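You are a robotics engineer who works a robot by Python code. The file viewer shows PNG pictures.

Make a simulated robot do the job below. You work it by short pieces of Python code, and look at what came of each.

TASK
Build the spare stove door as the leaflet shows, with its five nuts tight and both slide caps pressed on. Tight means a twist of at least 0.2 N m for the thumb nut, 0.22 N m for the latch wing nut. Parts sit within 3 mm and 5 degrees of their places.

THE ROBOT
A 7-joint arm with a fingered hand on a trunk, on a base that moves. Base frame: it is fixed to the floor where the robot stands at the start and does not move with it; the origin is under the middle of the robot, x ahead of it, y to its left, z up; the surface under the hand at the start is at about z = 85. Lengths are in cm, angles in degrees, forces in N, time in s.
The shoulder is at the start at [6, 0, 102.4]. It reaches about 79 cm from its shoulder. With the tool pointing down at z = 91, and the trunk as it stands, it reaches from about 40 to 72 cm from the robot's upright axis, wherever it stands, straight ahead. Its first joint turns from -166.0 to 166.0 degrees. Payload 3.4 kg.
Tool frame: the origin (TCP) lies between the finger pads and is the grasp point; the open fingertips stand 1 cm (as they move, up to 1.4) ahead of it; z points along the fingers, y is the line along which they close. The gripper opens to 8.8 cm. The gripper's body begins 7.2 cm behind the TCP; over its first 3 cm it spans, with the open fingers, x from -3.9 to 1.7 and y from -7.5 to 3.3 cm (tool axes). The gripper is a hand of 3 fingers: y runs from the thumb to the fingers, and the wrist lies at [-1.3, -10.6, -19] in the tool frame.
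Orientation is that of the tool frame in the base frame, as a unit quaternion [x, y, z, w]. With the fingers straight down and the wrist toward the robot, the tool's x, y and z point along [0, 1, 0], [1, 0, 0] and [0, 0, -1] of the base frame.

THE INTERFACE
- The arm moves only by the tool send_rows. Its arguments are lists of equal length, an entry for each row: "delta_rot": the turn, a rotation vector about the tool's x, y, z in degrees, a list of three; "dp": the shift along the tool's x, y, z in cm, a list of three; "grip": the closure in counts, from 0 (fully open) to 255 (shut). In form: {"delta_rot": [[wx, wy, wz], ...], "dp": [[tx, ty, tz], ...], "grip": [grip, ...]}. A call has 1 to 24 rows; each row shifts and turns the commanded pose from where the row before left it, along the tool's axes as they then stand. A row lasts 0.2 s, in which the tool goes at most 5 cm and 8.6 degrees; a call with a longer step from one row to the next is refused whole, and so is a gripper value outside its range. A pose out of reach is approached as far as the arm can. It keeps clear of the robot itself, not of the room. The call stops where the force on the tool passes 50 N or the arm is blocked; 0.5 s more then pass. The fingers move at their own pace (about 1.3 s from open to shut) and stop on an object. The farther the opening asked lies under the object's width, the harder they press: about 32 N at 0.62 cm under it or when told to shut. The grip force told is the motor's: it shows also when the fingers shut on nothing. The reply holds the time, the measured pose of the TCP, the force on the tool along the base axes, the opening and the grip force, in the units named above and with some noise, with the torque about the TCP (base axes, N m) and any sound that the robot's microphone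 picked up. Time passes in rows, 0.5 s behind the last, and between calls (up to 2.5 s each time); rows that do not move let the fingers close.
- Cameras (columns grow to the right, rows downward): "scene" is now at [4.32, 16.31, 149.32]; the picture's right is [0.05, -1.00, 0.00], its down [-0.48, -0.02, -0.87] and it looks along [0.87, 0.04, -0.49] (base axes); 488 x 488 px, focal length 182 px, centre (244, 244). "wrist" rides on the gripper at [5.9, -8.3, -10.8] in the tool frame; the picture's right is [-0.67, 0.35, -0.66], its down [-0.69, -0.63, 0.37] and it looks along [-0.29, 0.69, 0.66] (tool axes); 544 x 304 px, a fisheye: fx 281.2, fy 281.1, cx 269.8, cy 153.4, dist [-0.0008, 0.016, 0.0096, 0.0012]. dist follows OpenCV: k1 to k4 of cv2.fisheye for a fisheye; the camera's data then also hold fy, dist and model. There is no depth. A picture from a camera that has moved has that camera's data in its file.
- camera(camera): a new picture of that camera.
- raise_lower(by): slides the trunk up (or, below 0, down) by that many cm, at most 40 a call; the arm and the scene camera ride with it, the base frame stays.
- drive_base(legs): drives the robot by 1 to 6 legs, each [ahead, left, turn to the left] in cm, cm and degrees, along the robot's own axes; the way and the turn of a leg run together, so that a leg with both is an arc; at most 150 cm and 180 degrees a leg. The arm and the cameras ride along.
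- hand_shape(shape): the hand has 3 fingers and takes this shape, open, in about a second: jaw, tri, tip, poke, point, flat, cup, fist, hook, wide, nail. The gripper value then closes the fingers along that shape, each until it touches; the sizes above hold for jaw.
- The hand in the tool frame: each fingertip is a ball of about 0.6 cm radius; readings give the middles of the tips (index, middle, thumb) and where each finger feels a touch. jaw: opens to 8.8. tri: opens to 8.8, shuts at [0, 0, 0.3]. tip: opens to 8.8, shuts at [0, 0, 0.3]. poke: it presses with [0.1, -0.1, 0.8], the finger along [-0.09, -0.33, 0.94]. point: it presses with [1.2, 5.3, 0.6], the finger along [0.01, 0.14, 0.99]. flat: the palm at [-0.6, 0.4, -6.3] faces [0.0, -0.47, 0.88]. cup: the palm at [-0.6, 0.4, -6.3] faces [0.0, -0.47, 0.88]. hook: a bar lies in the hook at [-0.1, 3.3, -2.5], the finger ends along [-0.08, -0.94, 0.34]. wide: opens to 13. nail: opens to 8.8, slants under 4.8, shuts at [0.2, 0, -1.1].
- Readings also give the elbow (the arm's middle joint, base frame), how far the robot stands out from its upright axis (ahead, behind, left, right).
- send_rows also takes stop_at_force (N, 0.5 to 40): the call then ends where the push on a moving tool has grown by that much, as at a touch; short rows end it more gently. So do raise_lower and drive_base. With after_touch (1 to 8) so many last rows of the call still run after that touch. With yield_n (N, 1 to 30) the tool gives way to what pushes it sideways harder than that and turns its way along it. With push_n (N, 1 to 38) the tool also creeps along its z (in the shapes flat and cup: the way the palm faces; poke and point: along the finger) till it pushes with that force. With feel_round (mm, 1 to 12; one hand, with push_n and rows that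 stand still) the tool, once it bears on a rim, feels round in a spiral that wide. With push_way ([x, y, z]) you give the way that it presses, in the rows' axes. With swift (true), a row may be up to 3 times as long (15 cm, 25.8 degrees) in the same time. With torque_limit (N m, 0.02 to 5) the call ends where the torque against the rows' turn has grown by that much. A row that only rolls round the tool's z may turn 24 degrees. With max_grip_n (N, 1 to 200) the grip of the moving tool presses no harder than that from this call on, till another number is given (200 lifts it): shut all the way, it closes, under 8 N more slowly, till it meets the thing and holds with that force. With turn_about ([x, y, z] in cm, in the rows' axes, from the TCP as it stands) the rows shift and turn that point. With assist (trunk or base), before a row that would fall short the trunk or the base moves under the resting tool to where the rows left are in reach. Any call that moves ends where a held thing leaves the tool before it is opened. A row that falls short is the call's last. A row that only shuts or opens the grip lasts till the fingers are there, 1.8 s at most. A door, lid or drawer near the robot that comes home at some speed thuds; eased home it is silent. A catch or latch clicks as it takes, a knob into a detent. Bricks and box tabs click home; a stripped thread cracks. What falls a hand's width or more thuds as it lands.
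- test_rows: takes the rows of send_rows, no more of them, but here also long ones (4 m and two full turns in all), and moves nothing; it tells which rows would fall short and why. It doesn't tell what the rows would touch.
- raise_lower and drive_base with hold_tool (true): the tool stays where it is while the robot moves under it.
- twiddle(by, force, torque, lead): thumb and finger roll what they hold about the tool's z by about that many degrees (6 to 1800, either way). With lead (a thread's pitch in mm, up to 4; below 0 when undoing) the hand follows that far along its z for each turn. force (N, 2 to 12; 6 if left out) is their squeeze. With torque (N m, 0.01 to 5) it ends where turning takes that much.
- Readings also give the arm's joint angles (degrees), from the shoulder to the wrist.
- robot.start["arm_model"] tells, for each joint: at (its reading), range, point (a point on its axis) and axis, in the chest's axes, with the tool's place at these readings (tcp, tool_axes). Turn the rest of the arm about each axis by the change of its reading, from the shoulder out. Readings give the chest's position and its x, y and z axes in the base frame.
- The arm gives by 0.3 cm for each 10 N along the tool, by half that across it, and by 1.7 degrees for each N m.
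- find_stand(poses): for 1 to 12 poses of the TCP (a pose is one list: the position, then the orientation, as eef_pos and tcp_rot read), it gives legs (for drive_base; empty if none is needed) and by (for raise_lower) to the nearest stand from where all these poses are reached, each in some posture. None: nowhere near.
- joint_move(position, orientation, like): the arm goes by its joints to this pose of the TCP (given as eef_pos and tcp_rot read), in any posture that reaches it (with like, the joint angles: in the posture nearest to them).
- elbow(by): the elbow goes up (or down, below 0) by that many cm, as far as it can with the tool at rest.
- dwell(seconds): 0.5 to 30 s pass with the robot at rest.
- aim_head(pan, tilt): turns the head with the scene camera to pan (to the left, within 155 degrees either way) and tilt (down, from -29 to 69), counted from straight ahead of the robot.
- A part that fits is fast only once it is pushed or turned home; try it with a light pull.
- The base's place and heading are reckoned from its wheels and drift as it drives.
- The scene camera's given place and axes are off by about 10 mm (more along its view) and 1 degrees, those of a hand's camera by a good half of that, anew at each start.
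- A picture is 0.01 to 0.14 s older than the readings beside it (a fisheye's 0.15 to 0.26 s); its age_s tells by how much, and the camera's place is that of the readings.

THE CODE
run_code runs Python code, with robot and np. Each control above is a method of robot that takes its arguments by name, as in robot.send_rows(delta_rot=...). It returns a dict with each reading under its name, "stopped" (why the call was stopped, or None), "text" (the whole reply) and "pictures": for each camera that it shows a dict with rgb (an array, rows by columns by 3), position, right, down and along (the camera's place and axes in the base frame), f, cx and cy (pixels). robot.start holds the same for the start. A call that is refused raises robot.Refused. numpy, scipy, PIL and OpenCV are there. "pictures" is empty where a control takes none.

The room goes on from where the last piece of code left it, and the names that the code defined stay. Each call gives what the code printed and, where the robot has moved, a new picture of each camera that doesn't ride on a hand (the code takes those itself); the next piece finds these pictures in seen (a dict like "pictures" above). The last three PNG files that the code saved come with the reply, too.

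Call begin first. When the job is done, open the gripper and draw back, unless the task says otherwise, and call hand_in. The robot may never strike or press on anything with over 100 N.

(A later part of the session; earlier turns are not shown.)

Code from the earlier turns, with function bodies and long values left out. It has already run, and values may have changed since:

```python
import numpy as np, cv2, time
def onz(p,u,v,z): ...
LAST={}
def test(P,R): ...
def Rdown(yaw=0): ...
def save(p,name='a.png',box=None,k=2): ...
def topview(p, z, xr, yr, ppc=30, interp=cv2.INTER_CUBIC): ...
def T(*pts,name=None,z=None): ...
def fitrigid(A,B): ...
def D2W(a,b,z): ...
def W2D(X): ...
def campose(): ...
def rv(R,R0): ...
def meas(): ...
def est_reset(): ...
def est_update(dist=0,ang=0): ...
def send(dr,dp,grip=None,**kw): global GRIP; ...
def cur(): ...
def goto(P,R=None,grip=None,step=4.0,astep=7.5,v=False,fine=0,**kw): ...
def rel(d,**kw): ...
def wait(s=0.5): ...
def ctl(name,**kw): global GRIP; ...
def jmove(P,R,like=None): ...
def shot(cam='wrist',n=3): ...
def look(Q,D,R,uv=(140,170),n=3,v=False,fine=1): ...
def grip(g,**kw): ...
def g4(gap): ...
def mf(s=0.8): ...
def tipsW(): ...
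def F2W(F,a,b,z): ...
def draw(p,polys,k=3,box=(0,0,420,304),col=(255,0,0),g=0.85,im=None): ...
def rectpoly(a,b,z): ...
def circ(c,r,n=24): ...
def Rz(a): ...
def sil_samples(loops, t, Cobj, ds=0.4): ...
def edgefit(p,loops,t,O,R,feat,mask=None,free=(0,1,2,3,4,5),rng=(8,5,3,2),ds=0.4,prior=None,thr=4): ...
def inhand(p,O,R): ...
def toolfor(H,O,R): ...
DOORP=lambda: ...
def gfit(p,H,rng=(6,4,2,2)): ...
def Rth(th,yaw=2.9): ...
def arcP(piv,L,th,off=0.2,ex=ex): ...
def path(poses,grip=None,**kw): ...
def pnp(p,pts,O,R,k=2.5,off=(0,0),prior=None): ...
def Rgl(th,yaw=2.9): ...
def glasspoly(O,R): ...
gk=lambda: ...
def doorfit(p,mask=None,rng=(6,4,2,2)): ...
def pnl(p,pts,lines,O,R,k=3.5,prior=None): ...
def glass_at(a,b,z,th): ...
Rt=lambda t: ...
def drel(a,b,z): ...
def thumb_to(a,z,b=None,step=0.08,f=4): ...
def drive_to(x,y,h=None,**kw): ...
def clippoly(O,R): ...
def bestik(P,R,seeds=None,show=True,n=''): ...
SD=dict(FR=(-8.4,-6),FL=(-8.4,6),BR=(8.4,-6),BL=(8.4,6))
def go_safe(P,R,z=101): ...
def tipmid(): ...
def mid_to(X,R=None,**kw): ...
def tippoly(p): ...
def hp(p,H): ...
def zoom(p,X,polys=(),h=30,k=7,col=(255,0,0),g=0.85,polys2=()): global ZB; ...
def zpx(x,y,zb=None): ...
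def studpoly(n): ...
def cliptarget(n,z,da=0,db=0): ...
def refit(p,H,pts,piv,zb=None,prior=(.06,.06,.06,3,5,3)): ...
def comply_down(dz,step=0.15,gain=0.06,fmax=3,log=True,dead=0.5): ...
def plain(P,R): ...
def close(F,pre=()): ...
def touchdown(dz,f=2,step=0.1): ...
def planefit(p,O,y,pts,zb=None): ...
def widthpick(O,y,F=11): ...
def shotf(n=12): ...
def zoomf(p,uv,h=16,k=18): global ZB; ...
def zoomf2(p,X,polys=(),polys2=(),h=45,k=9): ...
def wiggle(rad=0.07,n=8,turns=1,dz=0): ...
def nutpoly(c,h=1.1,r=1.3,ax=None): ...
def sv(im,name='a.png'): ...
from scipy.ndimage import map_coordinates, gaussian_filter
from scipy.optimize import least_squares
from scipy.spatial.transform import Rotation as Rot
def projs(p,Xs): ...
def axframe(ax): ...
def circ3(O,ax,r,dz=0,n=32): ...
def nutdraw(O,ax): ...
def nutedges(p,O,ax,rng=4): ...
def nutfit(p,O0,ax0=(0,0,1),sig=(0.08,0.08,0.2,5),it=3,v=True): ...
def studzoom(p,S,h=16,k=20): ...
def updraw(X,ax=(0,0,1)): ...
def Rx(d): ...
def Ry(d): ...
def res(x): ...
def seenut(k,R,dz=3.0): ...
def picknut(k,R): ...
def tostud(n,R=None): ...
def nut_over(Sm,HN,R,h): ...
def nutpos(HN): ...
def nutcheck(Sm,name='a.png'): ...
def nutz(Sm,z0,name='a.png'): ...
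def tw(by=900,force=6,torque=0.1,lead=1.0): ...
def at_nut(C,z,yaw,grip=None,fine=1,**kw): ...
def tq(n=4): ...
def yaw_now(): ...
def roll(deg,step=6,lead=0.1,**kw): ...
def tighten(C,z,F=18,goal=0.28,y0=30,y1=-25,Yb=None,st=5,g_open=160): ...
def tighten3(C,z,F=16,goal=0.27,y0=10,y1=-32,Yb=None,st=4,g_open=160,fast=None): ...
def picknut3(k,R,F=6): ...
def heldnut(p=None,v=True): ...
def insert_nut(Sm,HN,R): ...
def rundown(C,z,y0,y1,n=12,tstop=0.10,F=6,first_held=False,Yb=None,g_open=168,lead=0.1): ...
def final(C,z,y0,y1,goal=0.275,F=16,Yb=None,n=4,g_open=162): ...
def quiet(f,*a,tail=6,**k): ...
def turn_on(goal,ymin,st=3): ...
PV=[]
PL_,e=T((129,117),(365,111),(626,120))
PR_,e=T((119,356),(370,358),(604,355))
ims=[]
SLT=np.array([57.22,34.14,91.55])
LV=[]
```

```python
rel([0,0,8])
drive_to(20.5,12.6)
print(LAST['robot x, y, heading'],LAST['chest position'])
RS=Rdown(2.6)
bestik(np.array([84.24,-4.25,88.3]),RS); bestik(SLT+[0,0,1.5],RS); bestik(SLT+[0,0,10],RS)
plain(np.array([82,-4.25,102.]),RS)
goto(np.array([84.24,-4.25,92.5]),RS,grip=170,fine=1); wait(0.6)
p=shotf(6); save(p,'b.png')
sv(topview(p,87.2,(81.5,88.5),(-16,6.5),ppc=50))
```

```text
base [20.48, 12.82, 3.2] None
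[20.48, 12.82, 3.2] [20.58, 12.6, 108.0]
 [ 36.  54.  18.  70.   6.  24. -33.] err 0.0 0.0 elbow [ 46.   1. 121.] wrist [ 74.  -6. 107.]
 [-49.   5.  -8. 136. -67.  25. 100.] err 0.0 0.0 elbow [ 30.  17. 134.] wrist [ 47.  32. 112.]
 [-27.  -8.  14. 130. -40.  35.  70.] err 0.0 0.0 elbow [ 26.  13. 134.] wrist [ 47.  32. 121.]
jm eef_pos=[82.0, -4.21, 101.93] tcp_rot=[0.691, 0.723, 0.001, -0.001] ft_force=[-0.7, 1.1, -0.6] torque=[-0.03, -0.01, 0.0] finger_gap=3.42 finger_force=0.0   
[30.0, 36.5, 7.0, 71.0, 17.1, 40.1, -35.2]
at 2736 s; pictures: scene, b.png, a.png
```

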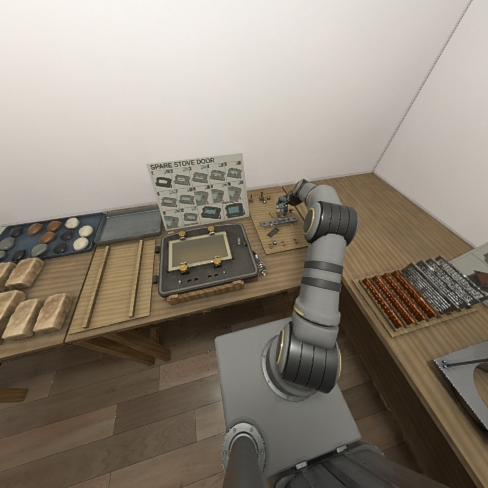

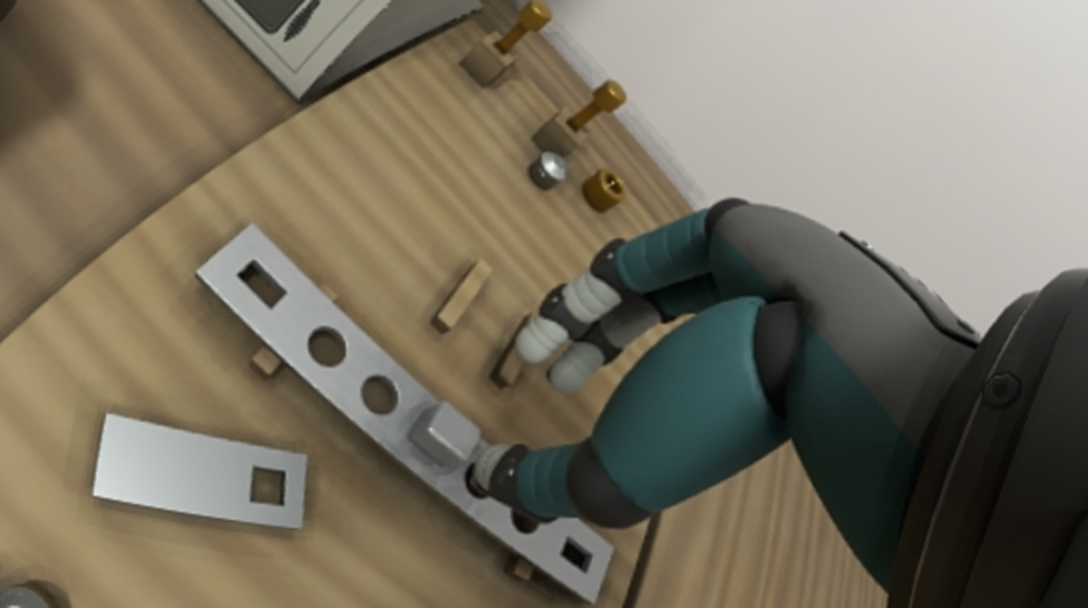

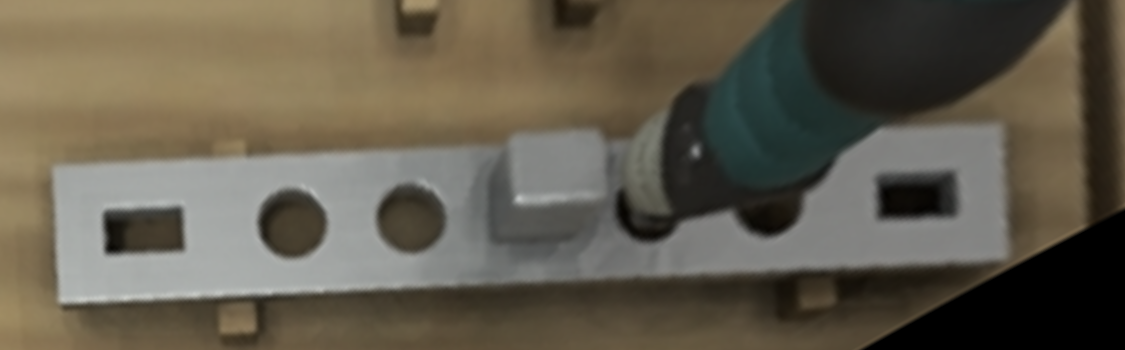

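```python
import cv2
HMASK=np.zeros((304,544),np.uint8)
cv2.fillPoly(HMASK,[np.array([(462,440),(500,400),(505,330),(595,232),(710,190),(790,205),(880,235),(1088,260),(1088,608),(870,608),(885,480),(650,540),(520,540),(462,505)])//2],1)
def rect_loop(cx,cy,lx,ly,z=0,inside=True):
    L=np.array([[cx-lx/2,cy-ly/2,z],[cx+lx/2,cy-ly/2,z],[cx+lx/2,cy+ly/2,z],[cx-lx/2,cy+ly/2,z],[cx-lx/2,cy-ly/2,z]])
    return L if inside else L[::-1]
def circ_loop(cx,cy,r,z=0,inside=True,n=20):
    t=np.linspace(0,2*np.pi,n+1); L=np.c_[cx+r*np.cos(t),cy+r*np.sin(t),np.full(n+1,z)]
    return L if inside else L[::-1]
def samp(loops,ds=0.3):
    pts=[];nr=[]
    for L in loops:
        for a,b in zip(L[:-1],L[1:]):
            l=np.linalg.norm(b-a); n=max(1,int(l/ds)); t=(b-a)/l
            for k in range(n):
                pts.append(a+(b-a)*(k+0.5)/n); nr.append([t[1],-t[0],0])
    return np.array(pts),np.array(nr)
def efit(p,loops,O0,R0,sig=(0.3,0.3,0.1,3,3,3),piv=(0,0,0),rngs=(6,4,2.5,2),thr=12,mask=HMASK,ds=0.3,feat=None,v=True):
    im=gaussian_filter(np.asarray(p['rgb']).astype(float),(0.5,0.5,0)); F=im.mean(-1) if feat is None else feat(im)
    pts,nr=samp(loops,ds); piv=np.array(piv,float); x=np.zeros(6); O0=np.array(O0,float)
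    def un(x):
        R=R0@Rot.from_rotvec(np.radians(x[3:])).as_matrix(); return O0+R0@(piv+x[:3])-R@piv,R
    for rng in rngs:
        O,R=un(x); W=O+pts@R.T; q=projs(p,W); tg=np.c_[-nr[:,1],nr[:,0],nr[:,2]]
        qt=projs(p,W+0.02*tg@R.T)-q; qn=projs(p,W+0.02*nr@R.T)-q
        N=np.c_[qt[:,1],-qt[:,0]]; N/=np.linalg.norm(N,axis=1)[:,None]; N*=np.sign((N*qn).sum(1))[:,None]
        I=[];Q=[]
        s=np.arange(-rng-1,rng+1.01,0.25)
        for i in range(len(q)):
            if not(3<q[i,0]<540 and 3<q[i,1]<300): continue
            if mask is not None and mask[int(q[i,1]),int(q[i,0])]: continue
            pp=q[i]+s[:,None]*N[i]; val=map_coordinates(F,[pp[:,1],pp[:,0]],order=1,mode='nearest')
            g=val[:-8]-val[8:]; sm=s[4:-4]; j=np.argmax(g)
            if g[j]>thr and 0<j<len(g)-1:
                lo=max(j-4,0);hi=min(j+5,len(g)); w=np.clip(g[lo:hi]-0.6*g[j],0,None)
                I.append(i);Q.append(q[i]+(sm[lo:hi]*w).sum()/w.sum()*N[i])
        I=np.array(I);Q=np.array(Q)
        def res(x):
            O,R=un(x); return np.r_[((Q-projs(p,O+pts[I]@R.T))*N[I]).sum(1)/0.7,x/np.array(sig)]
        x=least_squares(res,x,loss='soft_l1').x
    O,R=un(x); rr=res(x)[:len(I)]*0.7
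    if v: print('efit d',x.round(2),'n',len(I),'of',len(pts),'med',np.median(rr).round(2),'mad',np.median(abs(rr)).round(2))
    return O,R
SLOOP=[rect_loop(0,0,2.77,19.0)]+[rect_loop(0,s*7.75,0.88,1.6,inside=False) for s in (1,-1)]+[circ_loop(0,b,0.69,inside=False) for b in (-4.77,-2.38,2.38,4.77)]
def wl(loops,O,R): return [O+L@R.T for L in loops]
def knob(h=1.3): return [rect_loop(0,0,1.2,1.6,0),rect_loop(0,0,1.2,1.6,h)]
def Rzd(d): return Rot.from_euler('z',d,degrees=True).as_matrix()
def rpy(R): return Rot.from_matrix(R).as_euler('xyz',degrees=True).round(2)
Osl,Rsl=efit(p,SLOOP,[84.26,-4.12,87.2],Rzd(2.6),sig=(0.3,0.3,0.2,1,1,3)); print(Osl,rpy(Rsl))
sv(draw(p,wl(SLOOP+knob(),Osl,Rsl),k=5,box=(90,100,330,304)))
```

```text
efit d [-0.03  0.01 -0.   -0.05 -0.32 -0.04] n 175 of 252 med 0.04 mad 0.09
[84.231 -4.108 87.2  ] [-0.05 -0.32  2.56]
at 2736 s; pictures: a.png
```

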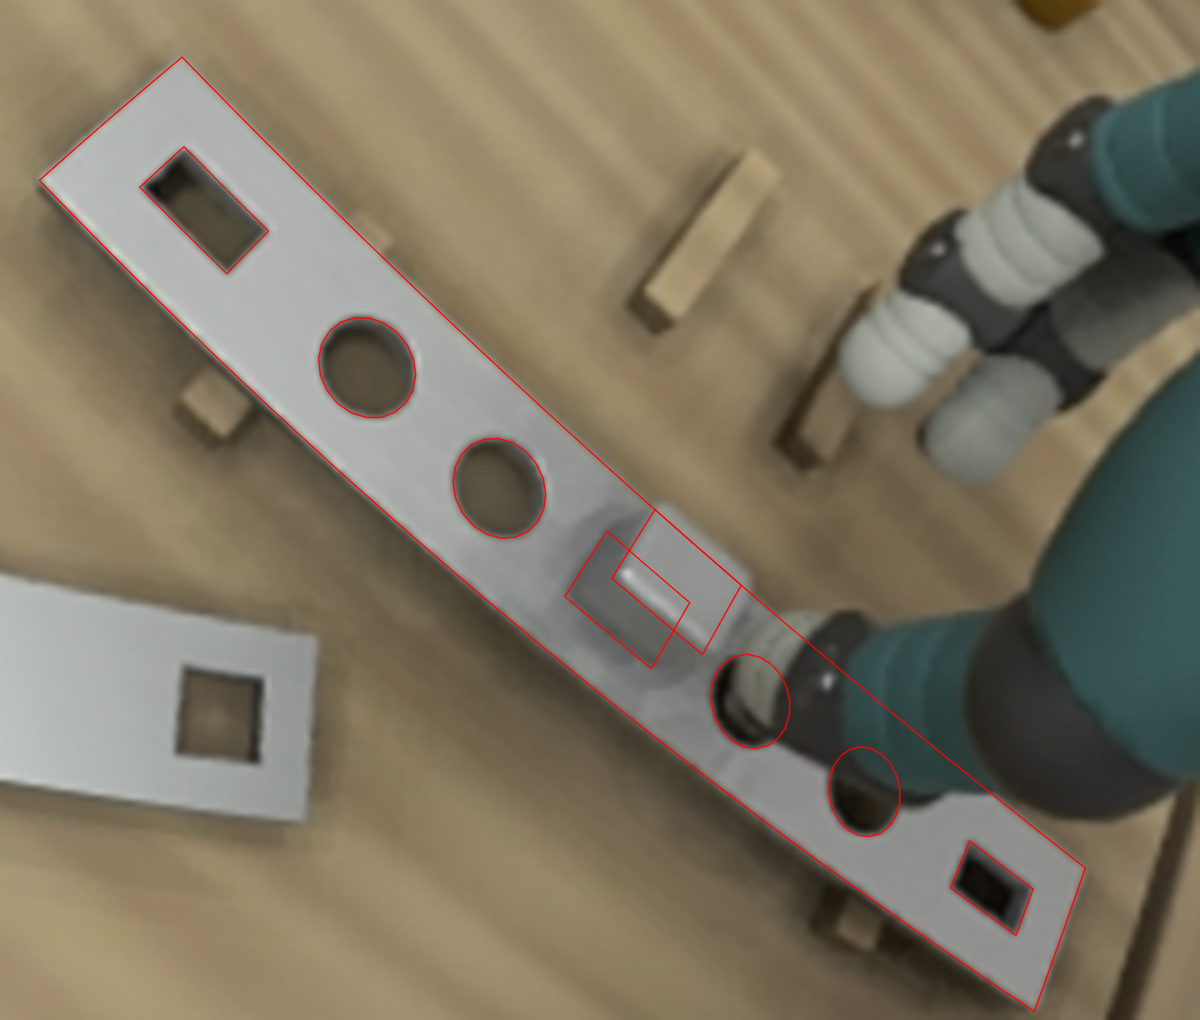

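```python
RS=Rdown(2.56)
TMk=np.array([0.0,0.0,0.32])
goto(Osl+[0,0,3]-RS@TMk,RS,grip=195,fine=1)
goto(Osl+[0,0,1.0]-RS@TMk,RS,fine=2,step=0.7); wait(0.5); print(tipsW(),mf(),LAST['fingertips'])
close(10); print(tipsW())
rel([0,0,0.8],step=0.2); wait(0.8); print(mf(),tq(2),LAST['finger_gap'],LAST.get('touch'))
p=shot()
O,R_=efit(p,SLOOP,Osl+[0,0,0.8],Rsl,sig=(0.3,0.3,0.2,5,5,5),piv=(0,0,1.0),rngs=(8,6,4,2.5,2)); print(O,rpy(R_))
P,R=cur(); HS=(R.T@(O-P),R.T@R_)
sv(draw(p,wl(SLOOP+knob(1.5),O,R_),k=4,box=(70,70,370,304)))
```

```text
[[85.78 -3.27 88.2 ]
 [86.04 -4.74 88.18]
 [82.58 -4.23 88.29]] [ 0.15 -0.16 -0.18] [[0.77, 1.6, 0.32], [-0.71, 1.79, 0.34], [-0.05, -1.64, 0.23]]
 eef_pos=[84.19, -4.1, 88.53] tcp_rot=[0.691, 0.723, 0.001, 0.0] ft_force=[0.3, -0.3, -0.5] torque=[0.0, 0.01, -0.01] finger_gap=1.0 finger_force=10.2   mean force: [-0.2, -0.25, -0.09] | touch: [[0.7, 0.65, 0.27], [-0.75, 0.62, 0.24], [0.06, -0.79, 0.15]]
[[85.16 -3.44 88.17]
 [85.26 -4.73 88.2 ]
 [83.06 -4.14 88.34]]
[-0.16 -0.05 -1.51] [ 0.01  -0.015 -0.005] 0.99 [[0.64, 0.58, 0.34], [-0.67, 0.53, 0.29], [0.01, -0.75, 0.24]]
efit d [-0.16 -0.   -0.01 -1.25 -0.2   0.63] n 151 of 252 med 0.0 mad 0.12
[84.073 -4.141 87.984] [-1.3  -0.51  3.19]
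at 2748 s; pictures: scene, a.png
```

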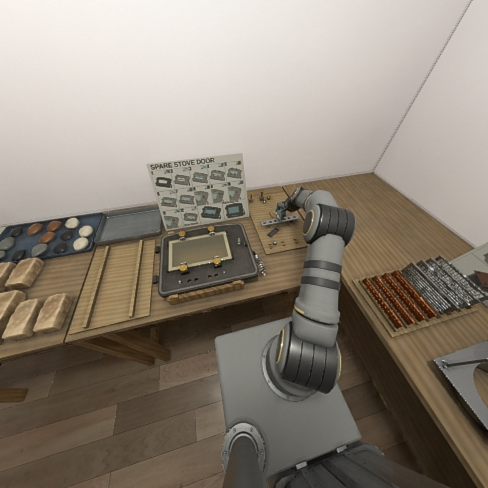

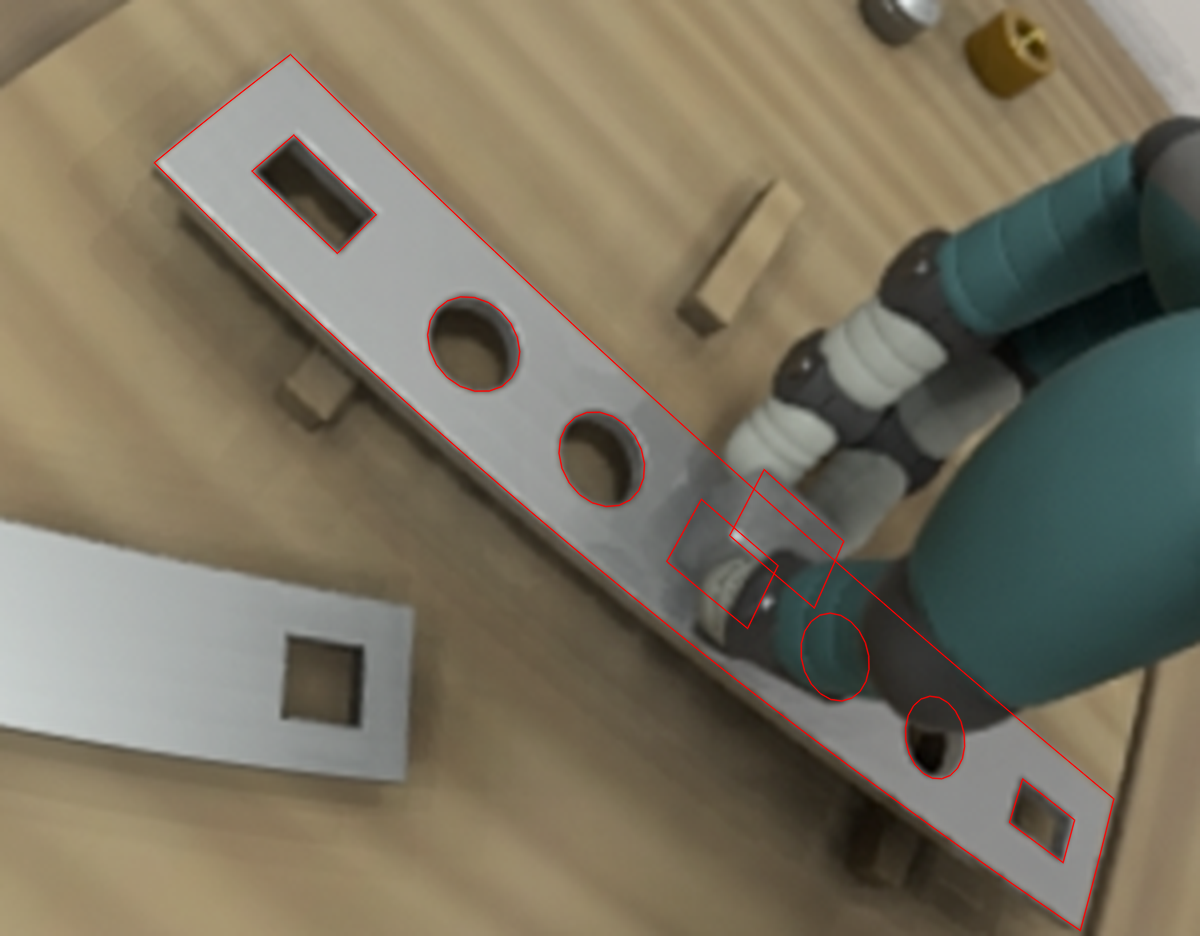

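```python
rel([0,0,11],step=2)
print(test(np.array([68,15,100.]),RS))
goto(np.array([68,15,100.]),RS,step=2.5)
print(test(np.array([57.3,34.1,100.]),RS))
goto(np.array([57.5,34.1,100.]),RS,step=2.5)
print(LAST['joint angles'],LAST['elbow'],LAST['finger_gap'])
goto(np.array([57.5,34.1,98.0]),RS,step=1,fine=1); wait(0.8)
p=shotf(6)
P,R=cur()
O,R_=efit(p,SLOOP,P+R@HS[0],R@HS[1],sig=(0.3,0.3,0.2,5,5,5),piv=(0,0,1.0),rngs=(10,6,4,2.5,2)); print(O,rpy(R_))
HS=(R.T@(O-P),R.T@R_)
PINS=[np.array([56.83,41.99,92.7]),np.array([57.58,26.37,92.7])]
pinp=lambda: sum([[circ3(q,[0,0,1],0.25),circ3(q,[0,0,1],0.35,-1.15)] for q in PINS],[])
sv(draw(p,wl(SLOOP+knob(1.5),O,R_)+pinp(),k=4,box=(50,70,370,304)))
```

```text
every row is in reach
fingertips at the last pose, as now bent (base frame): [[69.0, 15.6, 99.6], [69.1, 14.1, 99.5], [66.9, 14.7, 99.7]]
every row is in reach
fingertips at the last pose, as now bent (base frame): [[58.3, 34.9, 99.6], [58.5, 33.4, 99.5], [56.3, 34.0, 99.7]]
[3.8, -6.6, 42.8, 130.8, -38.9, 30.3, 70.1] [25.87, 15.04, 134.43] 0.88
efit d [ 0.02  0.01 -0.01  0.94  0.77 -0.11] n 155 of 252 med 0.04 mad 0.1
[57.367 34.083 96.618] [-0.4   0.34  3.06]
at 2758 s; pictures: scene, a.png
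```

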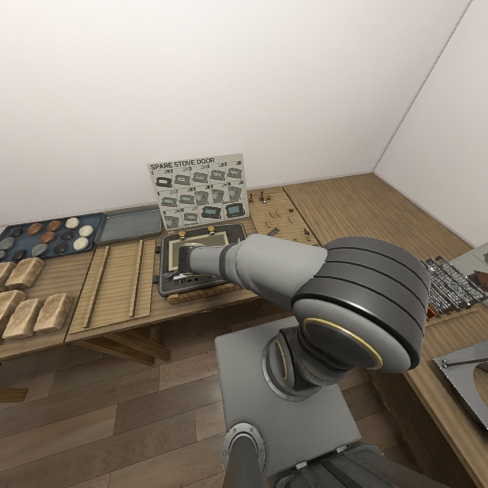

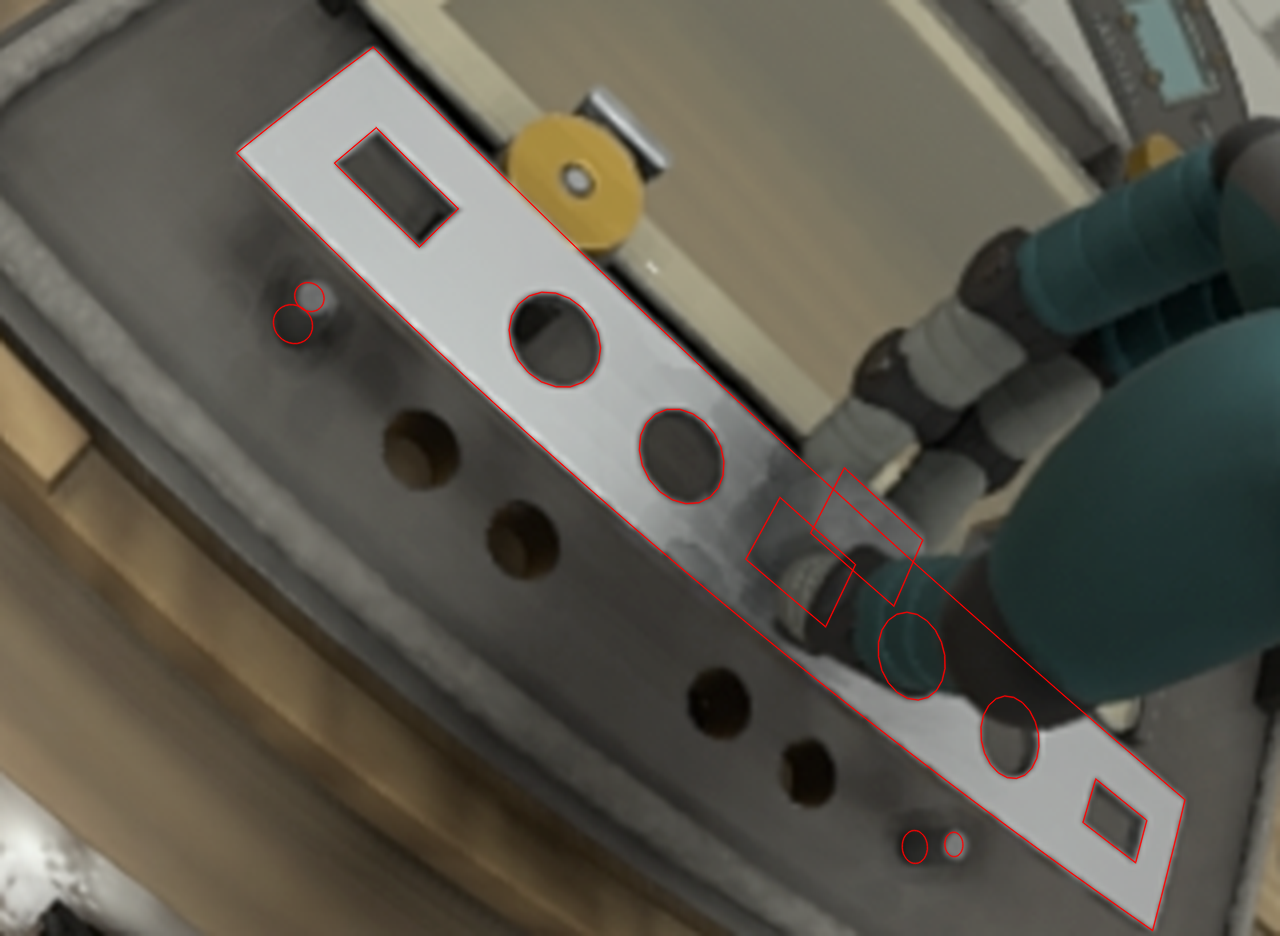

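```python
HL=[circ_loop(0,b,0.70,inside=False) for b in (-4.76,-2.38,2.38,4.76)]
Ot,Rt=efit(p,HL,SLT,Rzd(2.75),sig=(0.4,0.4,0.03,0.2,0.2,2),thr=5,ds=0.1); print(Ot,rpy(Rt))
for q,uv in zip(PINS,[(50+312/4,70+298/4),(50+954/4,70+846/4)]): 
    X=onz(p,uv[0]-0.375,uv[1]-0.375,92.7); print(X, (Rt.T@(X-Ot)).round(2))
Rt=Rzd(rpy(Rt)[2])
def slide_to(h,fine=2,step=0.8):
    R=Rt@HS[1].T; P=Ot+[0,0,h+0.4]-R@HS[0]; return goto(P,R,fine=fine,step=step,astep=2)
def slide_see(name='a.png'):
    global HS
    p=shotf(4); P,R=cur()
    O,R_=efit(p,SLOOP,P+R@HS[0],R@HS[1],sig=(0.3,0.3,0.2,5,5,5),piv=(0,0,1.0),rngs=(6,4,2.5,2))
    HS=(R.T@(O-P),R.T@R_)
    print('rel',(Rt.T@(O-Ot)).round(2),rpy(Rt.T@R_))
    sv(draw(p,wl(SLOOP,O,R_)+pinp()+wl(HL,Ot,Rt),k=4,box=(60,70,370,304)),name)
    return p
slide_to(1.7); wait(0.6); p=slide_see(); print(mf())
```

```text
efit d [-0.06  0.04  0.01  0.04 -0.06  0.04] n 119 of 160 med -0.13 mad 0.21
[57.157 34.18  91.557] [ 0.04 -0.06  2.79]
[56.852 41.939 92.7  ] [0.07 7.77 1.14]
[57.551 26.337 92.7  ] [ 0.01 -7.85  1.15]
efit d [ 0.   -0.04 -0.01  1.04  1.08  1.3 ] n 155 of 252 med 0.06 mad 0.09
rel [-0.02 -0.02  2.09] [1.04 1.04 1.29]
[ 0.09  0.08 -1.58]
at 2763 s; pictures: scene, a.png
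```

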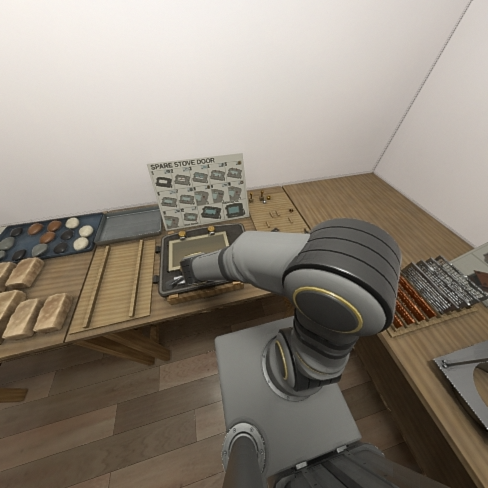

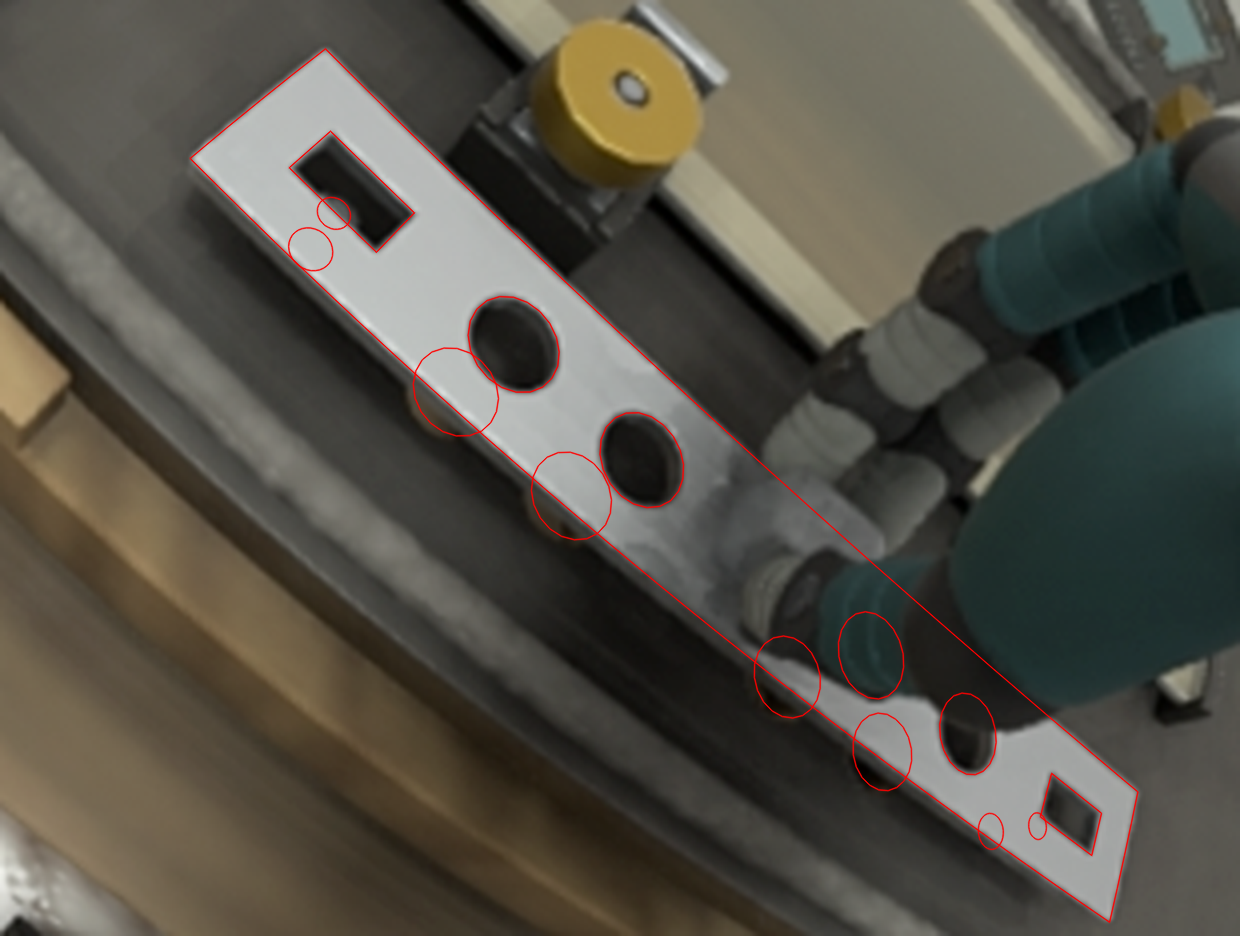

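```python
Ot=Ot+Rt@np.array([0.02,-0.02,0])
slide_to(1.5); wait(0.6); p=slide_see()
slide_to(1.3); wait(0.5); p=slide_see()
slide_to(1.25,fine=1)
comply_down(0.6,step=0.1,fmax=0.3)
p=slide_see()
```

```text
efit d [ 0.01  0.04 -0.02  0.19 -0.34 -0.17] n 154 of 252 med 0.05 mad 0.1
rel [0.02 0.04 1.89] [ 0.21 -0.33 -0.16]
efit d [ 0.01  0.07 -0.05 -0.08  5.08 -6.33] n 160 of 252 med 0.07 mad 0.11
rel [-0.08  0.07  1.66] [-0.38  5.04 -6.35]
[57.27 34.11 94.67] [-0.31 -0.35  2.84]
efit d [-0.02 -0.06 -0.07 -0.02  3.07  3.63] n 158 of 252 med 0.09 mad 0.12
rel [-0.05 -0.05  1.6 ] [0.14 3.05 3.59]
at 2775 s; pictures: scene, a.png
```

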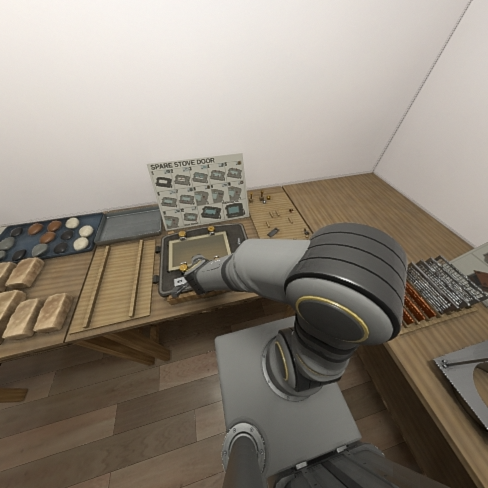

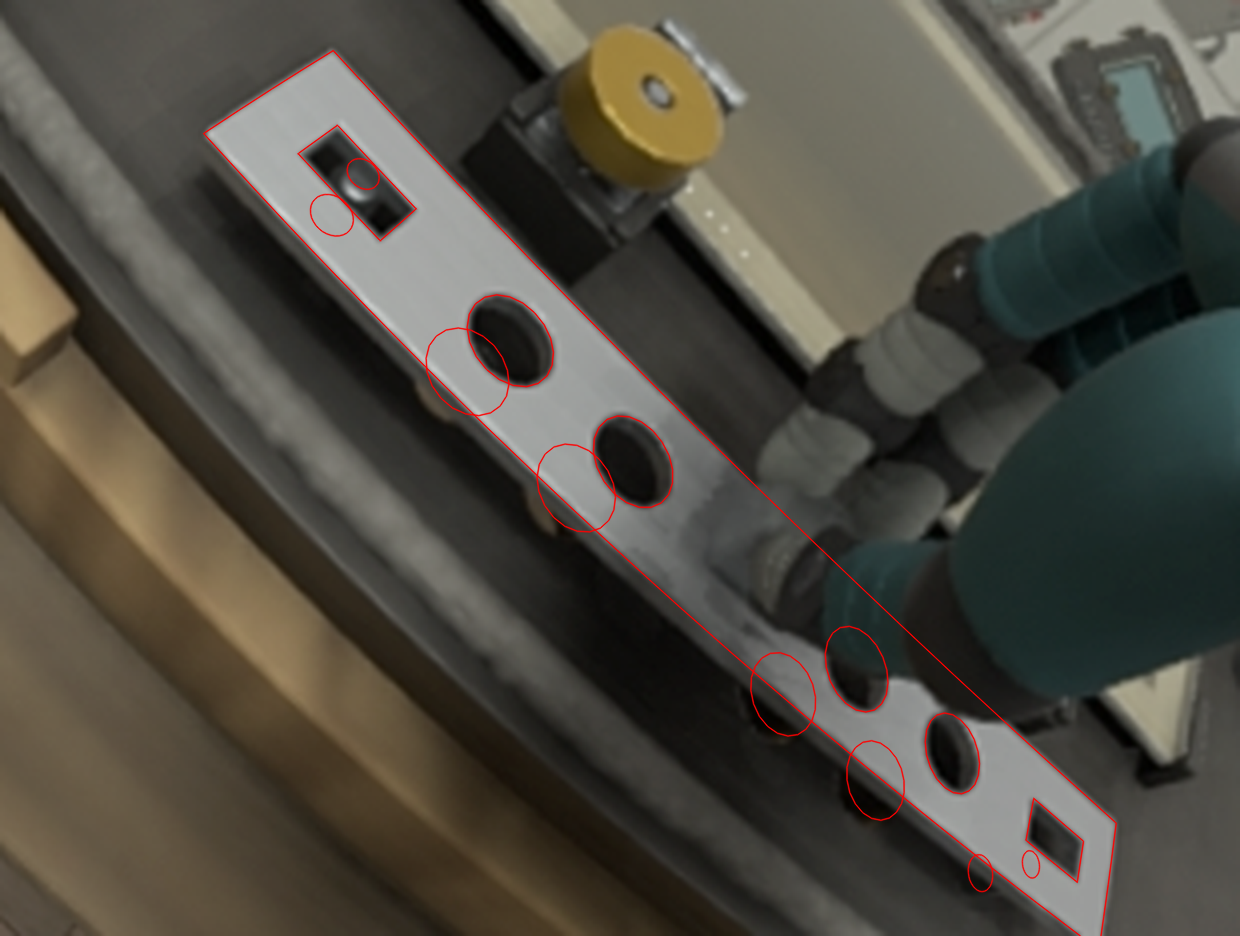

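```python
rel([0,0,0.45],step=0.2)
for i in range(4):
    wait(0.6); print(LAST['fingertips'],LAST['finger_force'],LAST.get('touch')); p=slide_see()
```

```text
[[0.72, 0.84, 0.3], [-0.82, 0.97, 0.3], [-0.07, -0.68, 0.15]] 10.1 [[0.77, 0.72, 0.27], [-0.6, 0.75, 0.59], [-0.01, -0.71, 0.09]]
efit d [ 0.02 -0.   -0.08 -0.32 -1.26  1.29] n 158 of 252 med 0.09 mad 0.12
rel [-0.01 -0.04  1.95] [-0.07  1.78  4.88]
[[0.72, 0.73, 0.25], [-0.7, 0.71, 0.3], [0.11, -0.73, 0.11]] 9.8 [[0.66, 0.82, 0.26], [-0.48, 0.71, 0.6], [0.18, -0.56, 0.11]]
efit d [-0.    0.02  0.01  0.63  0.69 -0.72] n 159 of 252 med 0.07 mad 0.12
rel [-0.02 -0.02  1.96] [0.53 2.47 4.16]
[[0.72, 0.73, 0.25], [-0.7, 0.71, 0.3], [0.11, -0.73, 0.11]] 9.7 [[0.72, 0.83, 0.3], [-0.48, 0.7, 0.58], [0.15, -0.59, 0.13]]
efit d [ 0.01  0.02  0.    0.14  0.82 -1.72] n 161 of 252 med 0.07 mad 0.11
rel [-0.03  0.    1.96] [0.58 3.3  2.45]
[[0.72, 0.73, 0.25], [-0.7, 0.71, 0.3], [0.03, -0.82, 0.11]] 10.3 [[0.77, 0.63, 0.2], [-0.45, 0.61, 0.55], [0.0, -0.74, 0.08]]
efit d [-0.01 -0.02 -0.01 -0.07 -0.25  0.5 ] n 160 of 252 med 0.1 mad 0.12
rel [-0.04 -0.02  1.95] [0.54 3.05 2.95]
at 2778 s; pictures: scene, a.png
```

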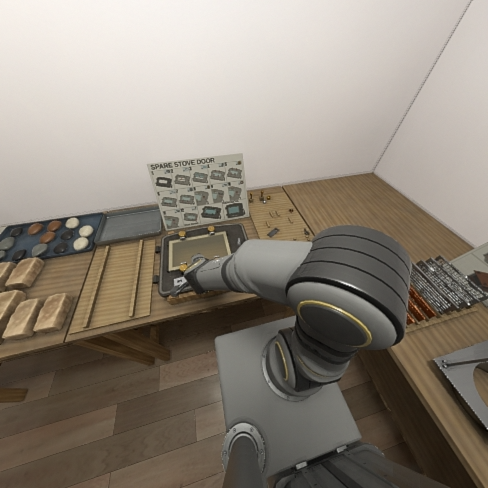

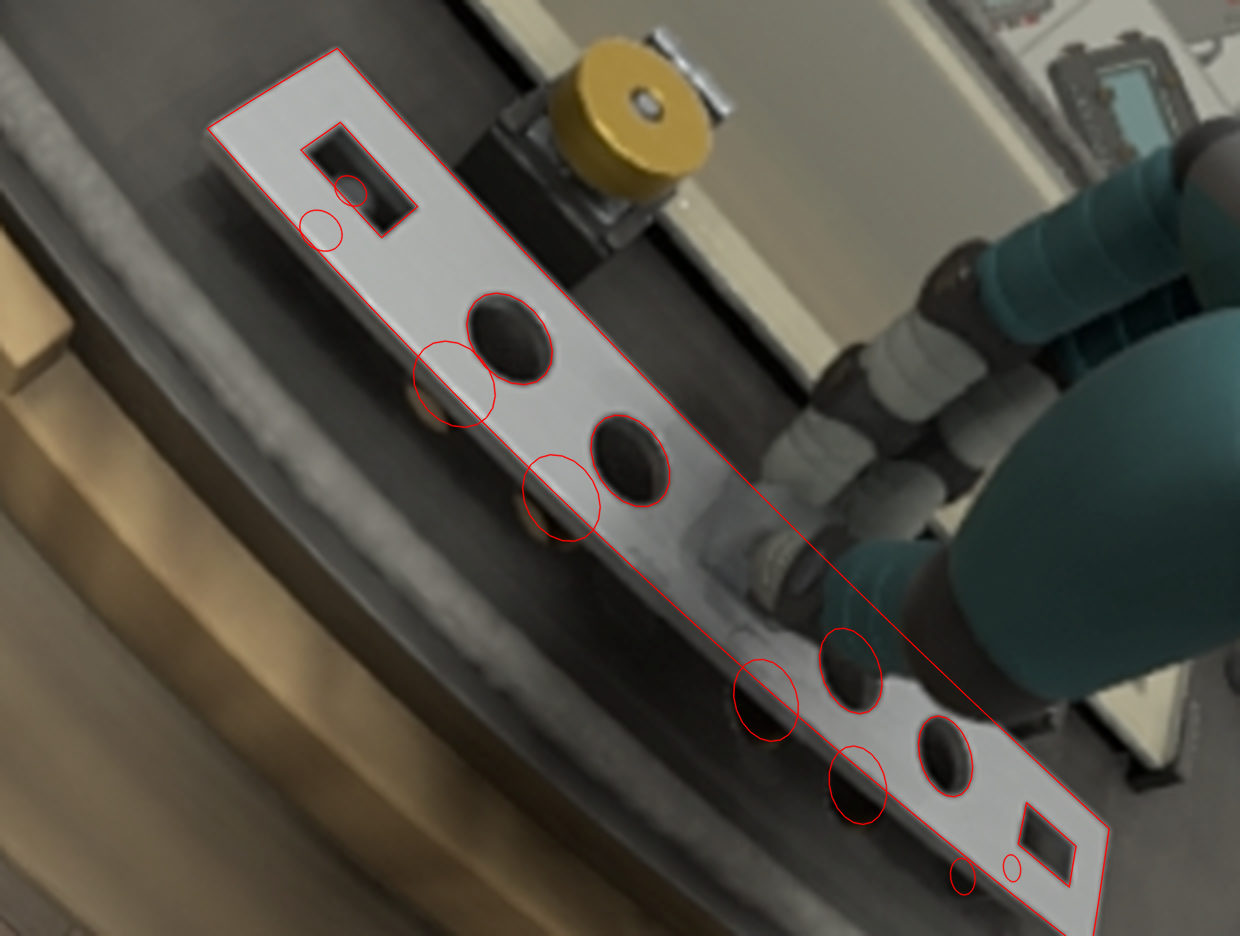

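```python
def slide_to(h,tilt=0,fine=1,step=0.8,d=(0,0),**kw):
    R=Rt@Rx(tilt)@HS[1].T; P=Ot+Rt@np.array([d[0],d[1],h+0.4])-R@HS[0]; return goto(P,R,fine=fine,step=step,astep=2,**kw)
def slide_see(name='a.png',n=2):
    global HS
    p=shot('wrist',n); P,R=cur()
    O,R_=efit(p,SLOOP,P+R@HS[0],R@HS[1],sig=(0.3,0.3,0.2,5,5,5),piv=(0,0,1.0),rngs=(8,5,3,2),v=False)
    HS=(R.T@(O-P),R.T@R_)
    e=[(Rt.T@(O+R_@np.array([0,s*7.8,-0.4])-Ot)).round(2) for s in (1,-1)]
    print('rel',(Rt.T@(O-Ot)).round(2),rpy(Rt.T@R_),'slotL',e[0],'slotR',e[1],'F',LAST['ft_force'])
    sv(draw(p,wl(SLOOP,O,R_)+pinp()+wl(HL,Ot,Rt),k=4,box=(60,70,370,304)),name)
    return e
slide_to(1.85,-3.5); e=slide_see()
slide_to(1.75,-3.5); e=slide_see()
if abs(e[0][0])<0.15:
    rel([0,0,-0.45],step=0.15,stop_at_force=2.5); e=slide_see(); print(mf())
```

```text
rel [-0.02 -0.05  2.24] [-3.15 -0.32  1.32] slotL [-0.19  7.72  1.41] slotR [ 0.16 -7.86  2.27] F [-0.5, -0.5, -0.8]
rel [-0.08  0.19  2.09] [1.62 3.64 0.68] slotL [-0.18  8.    1.91] slotR [-0.02 -7.6   1.47] F [0.3, 0.1, -1.3]
at 2782 s; pictures: scene, a.png
```

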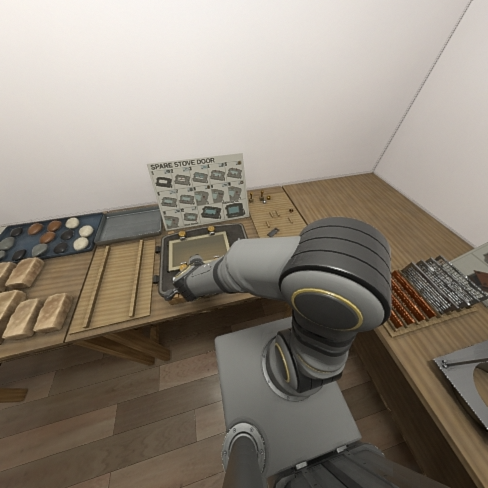

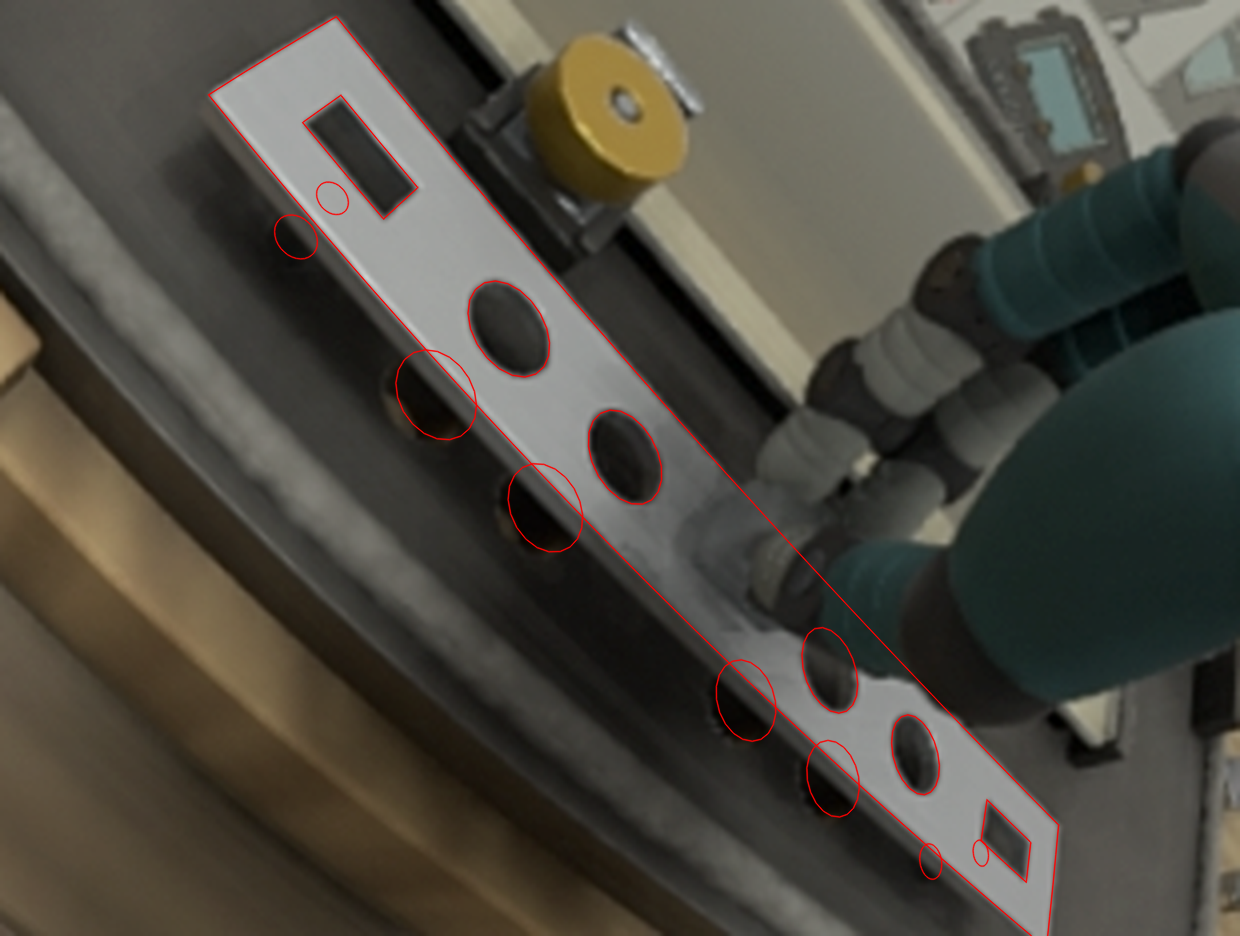

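```python
def arc_loop(cx,cy,r,a0,a1,z=0,n=10):
    t=np.radians(np.linspace(a0,a1,n+1)); return np.c_[cx+r*np.cos(t),cy+r*np.sin(t),np.full(n+1,z)][::-1]
HLn=[arc_loop(0,b,0.70,120,250) for b in (-4.76,-2.38,2.38,4.76)]
p=shot('wrist',3)
O2,R2_=efit(p,HLn,Ot,Rt,sig=(0.4,0.2,0.03,0.2,0.2,1),thr=4,ds=0.1); print(Rt.T@(O2-Ot),rpy(R2_))
print(onz(p,60+624/4-0.375,70+104/4-0.375,94.73), D2W(*SD['FL'],94.73))
print(cur(),LAST['fingertips'],LAST.get('touch'),LAST['joint angles'])
sv(draw(p,wl(HLn,O2,R2_),k=4,box=(60,70,370,304)))
```

```text
efit d [-0.05  0.12 -0.01  0.05 -0.   -0.62] n 24 of 40 med 0.08 mad 0.51
[-0.053  0.123 -0.007] [ 0.05 -0.    2.17]
[60.731 40.396 94.73 ] [60.848 40.356 94.73 ]
(array([57.248, 34.283, 95.321]), array([[-0.054,  0.986,  0.158],
       [ 0.994,  0.067, -0.082],
       [-0.092,  0.153, -0.984]])) [[0.8, 0.85, 0.25], [-0.7, 0.71, 0.3], [0.11, -0.75, 0.01]] [[0.8, 0.7, 0.31], [-0.5, 0.61, 0.65], [0.08, -0.66, 0.2]] [-0.4, 3.6, 47.4, 137.1, -80.8, 37.6, 111.6]
at 2782 s; pictures: a.png
```

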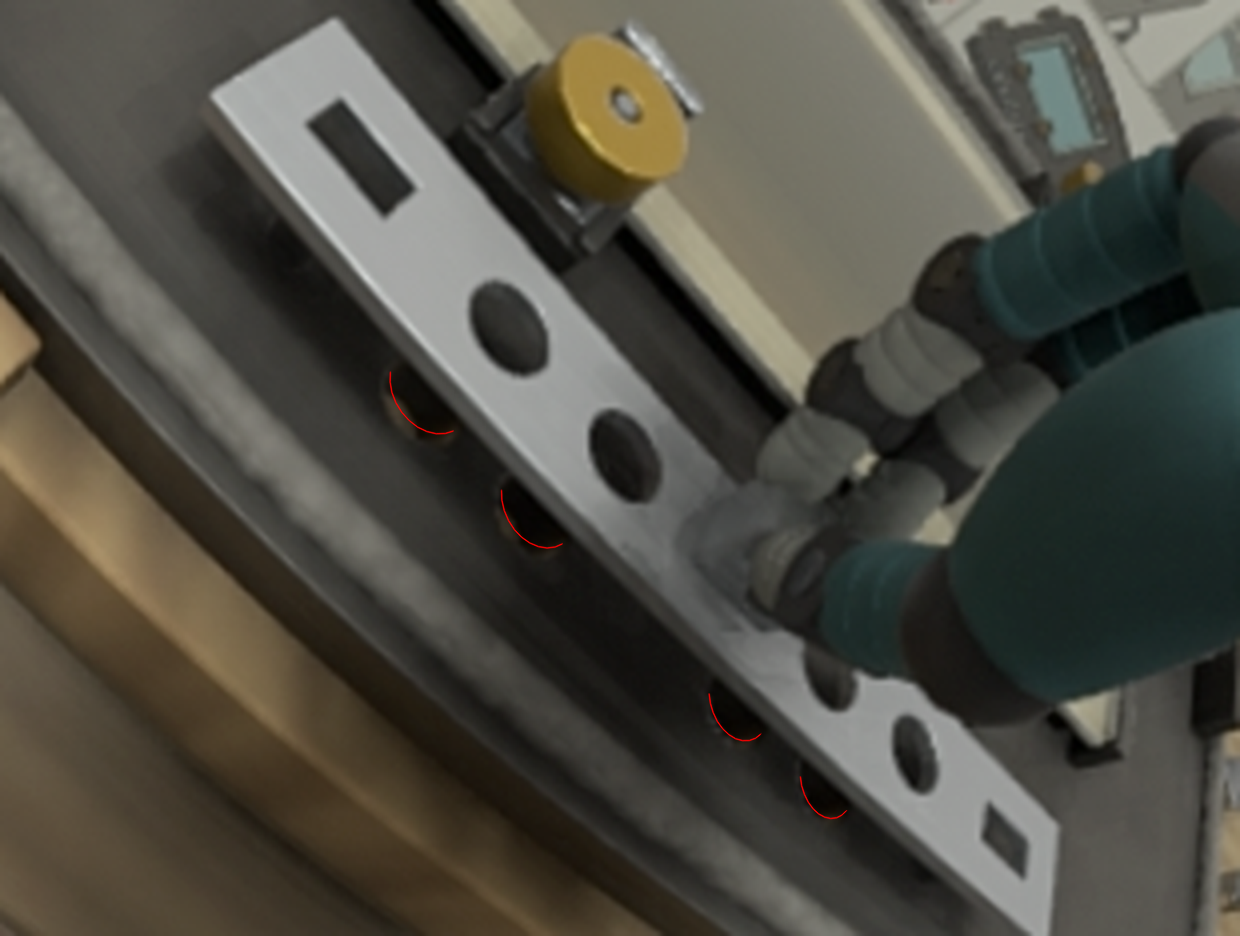

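```python
Ot=Ot+np.array([-0.11,0.07,0])
rel([0,0,-0.5],step=0.17,stop_at_force=3); e=slide_see()
if not LAST['stopped'] and LAST['ft_force'][2]<1.5:
    rel([0,0,-0.5],step=0.12,stop_at_force=3); e=slide_see()
print(mf())
```

```text
rel [-0.05  0.12  1.44] [1.06 9.9  0.42] slotL [-0.15  7.92  1.19] slotR [-0.09 -7.67  0.91] F [1.8, 0.4, -0.4]
rel [0.1 0.1 0.7] [1.11 1.44 0.03] slotL [0.09 7.9  0.45] slotR [ 0.09 -7.69  0.15] F [-0.7, 0.2, -0.7]
[-0.84  0.54 -1.02]
at 2786 s; pictures: scene, a.png
```

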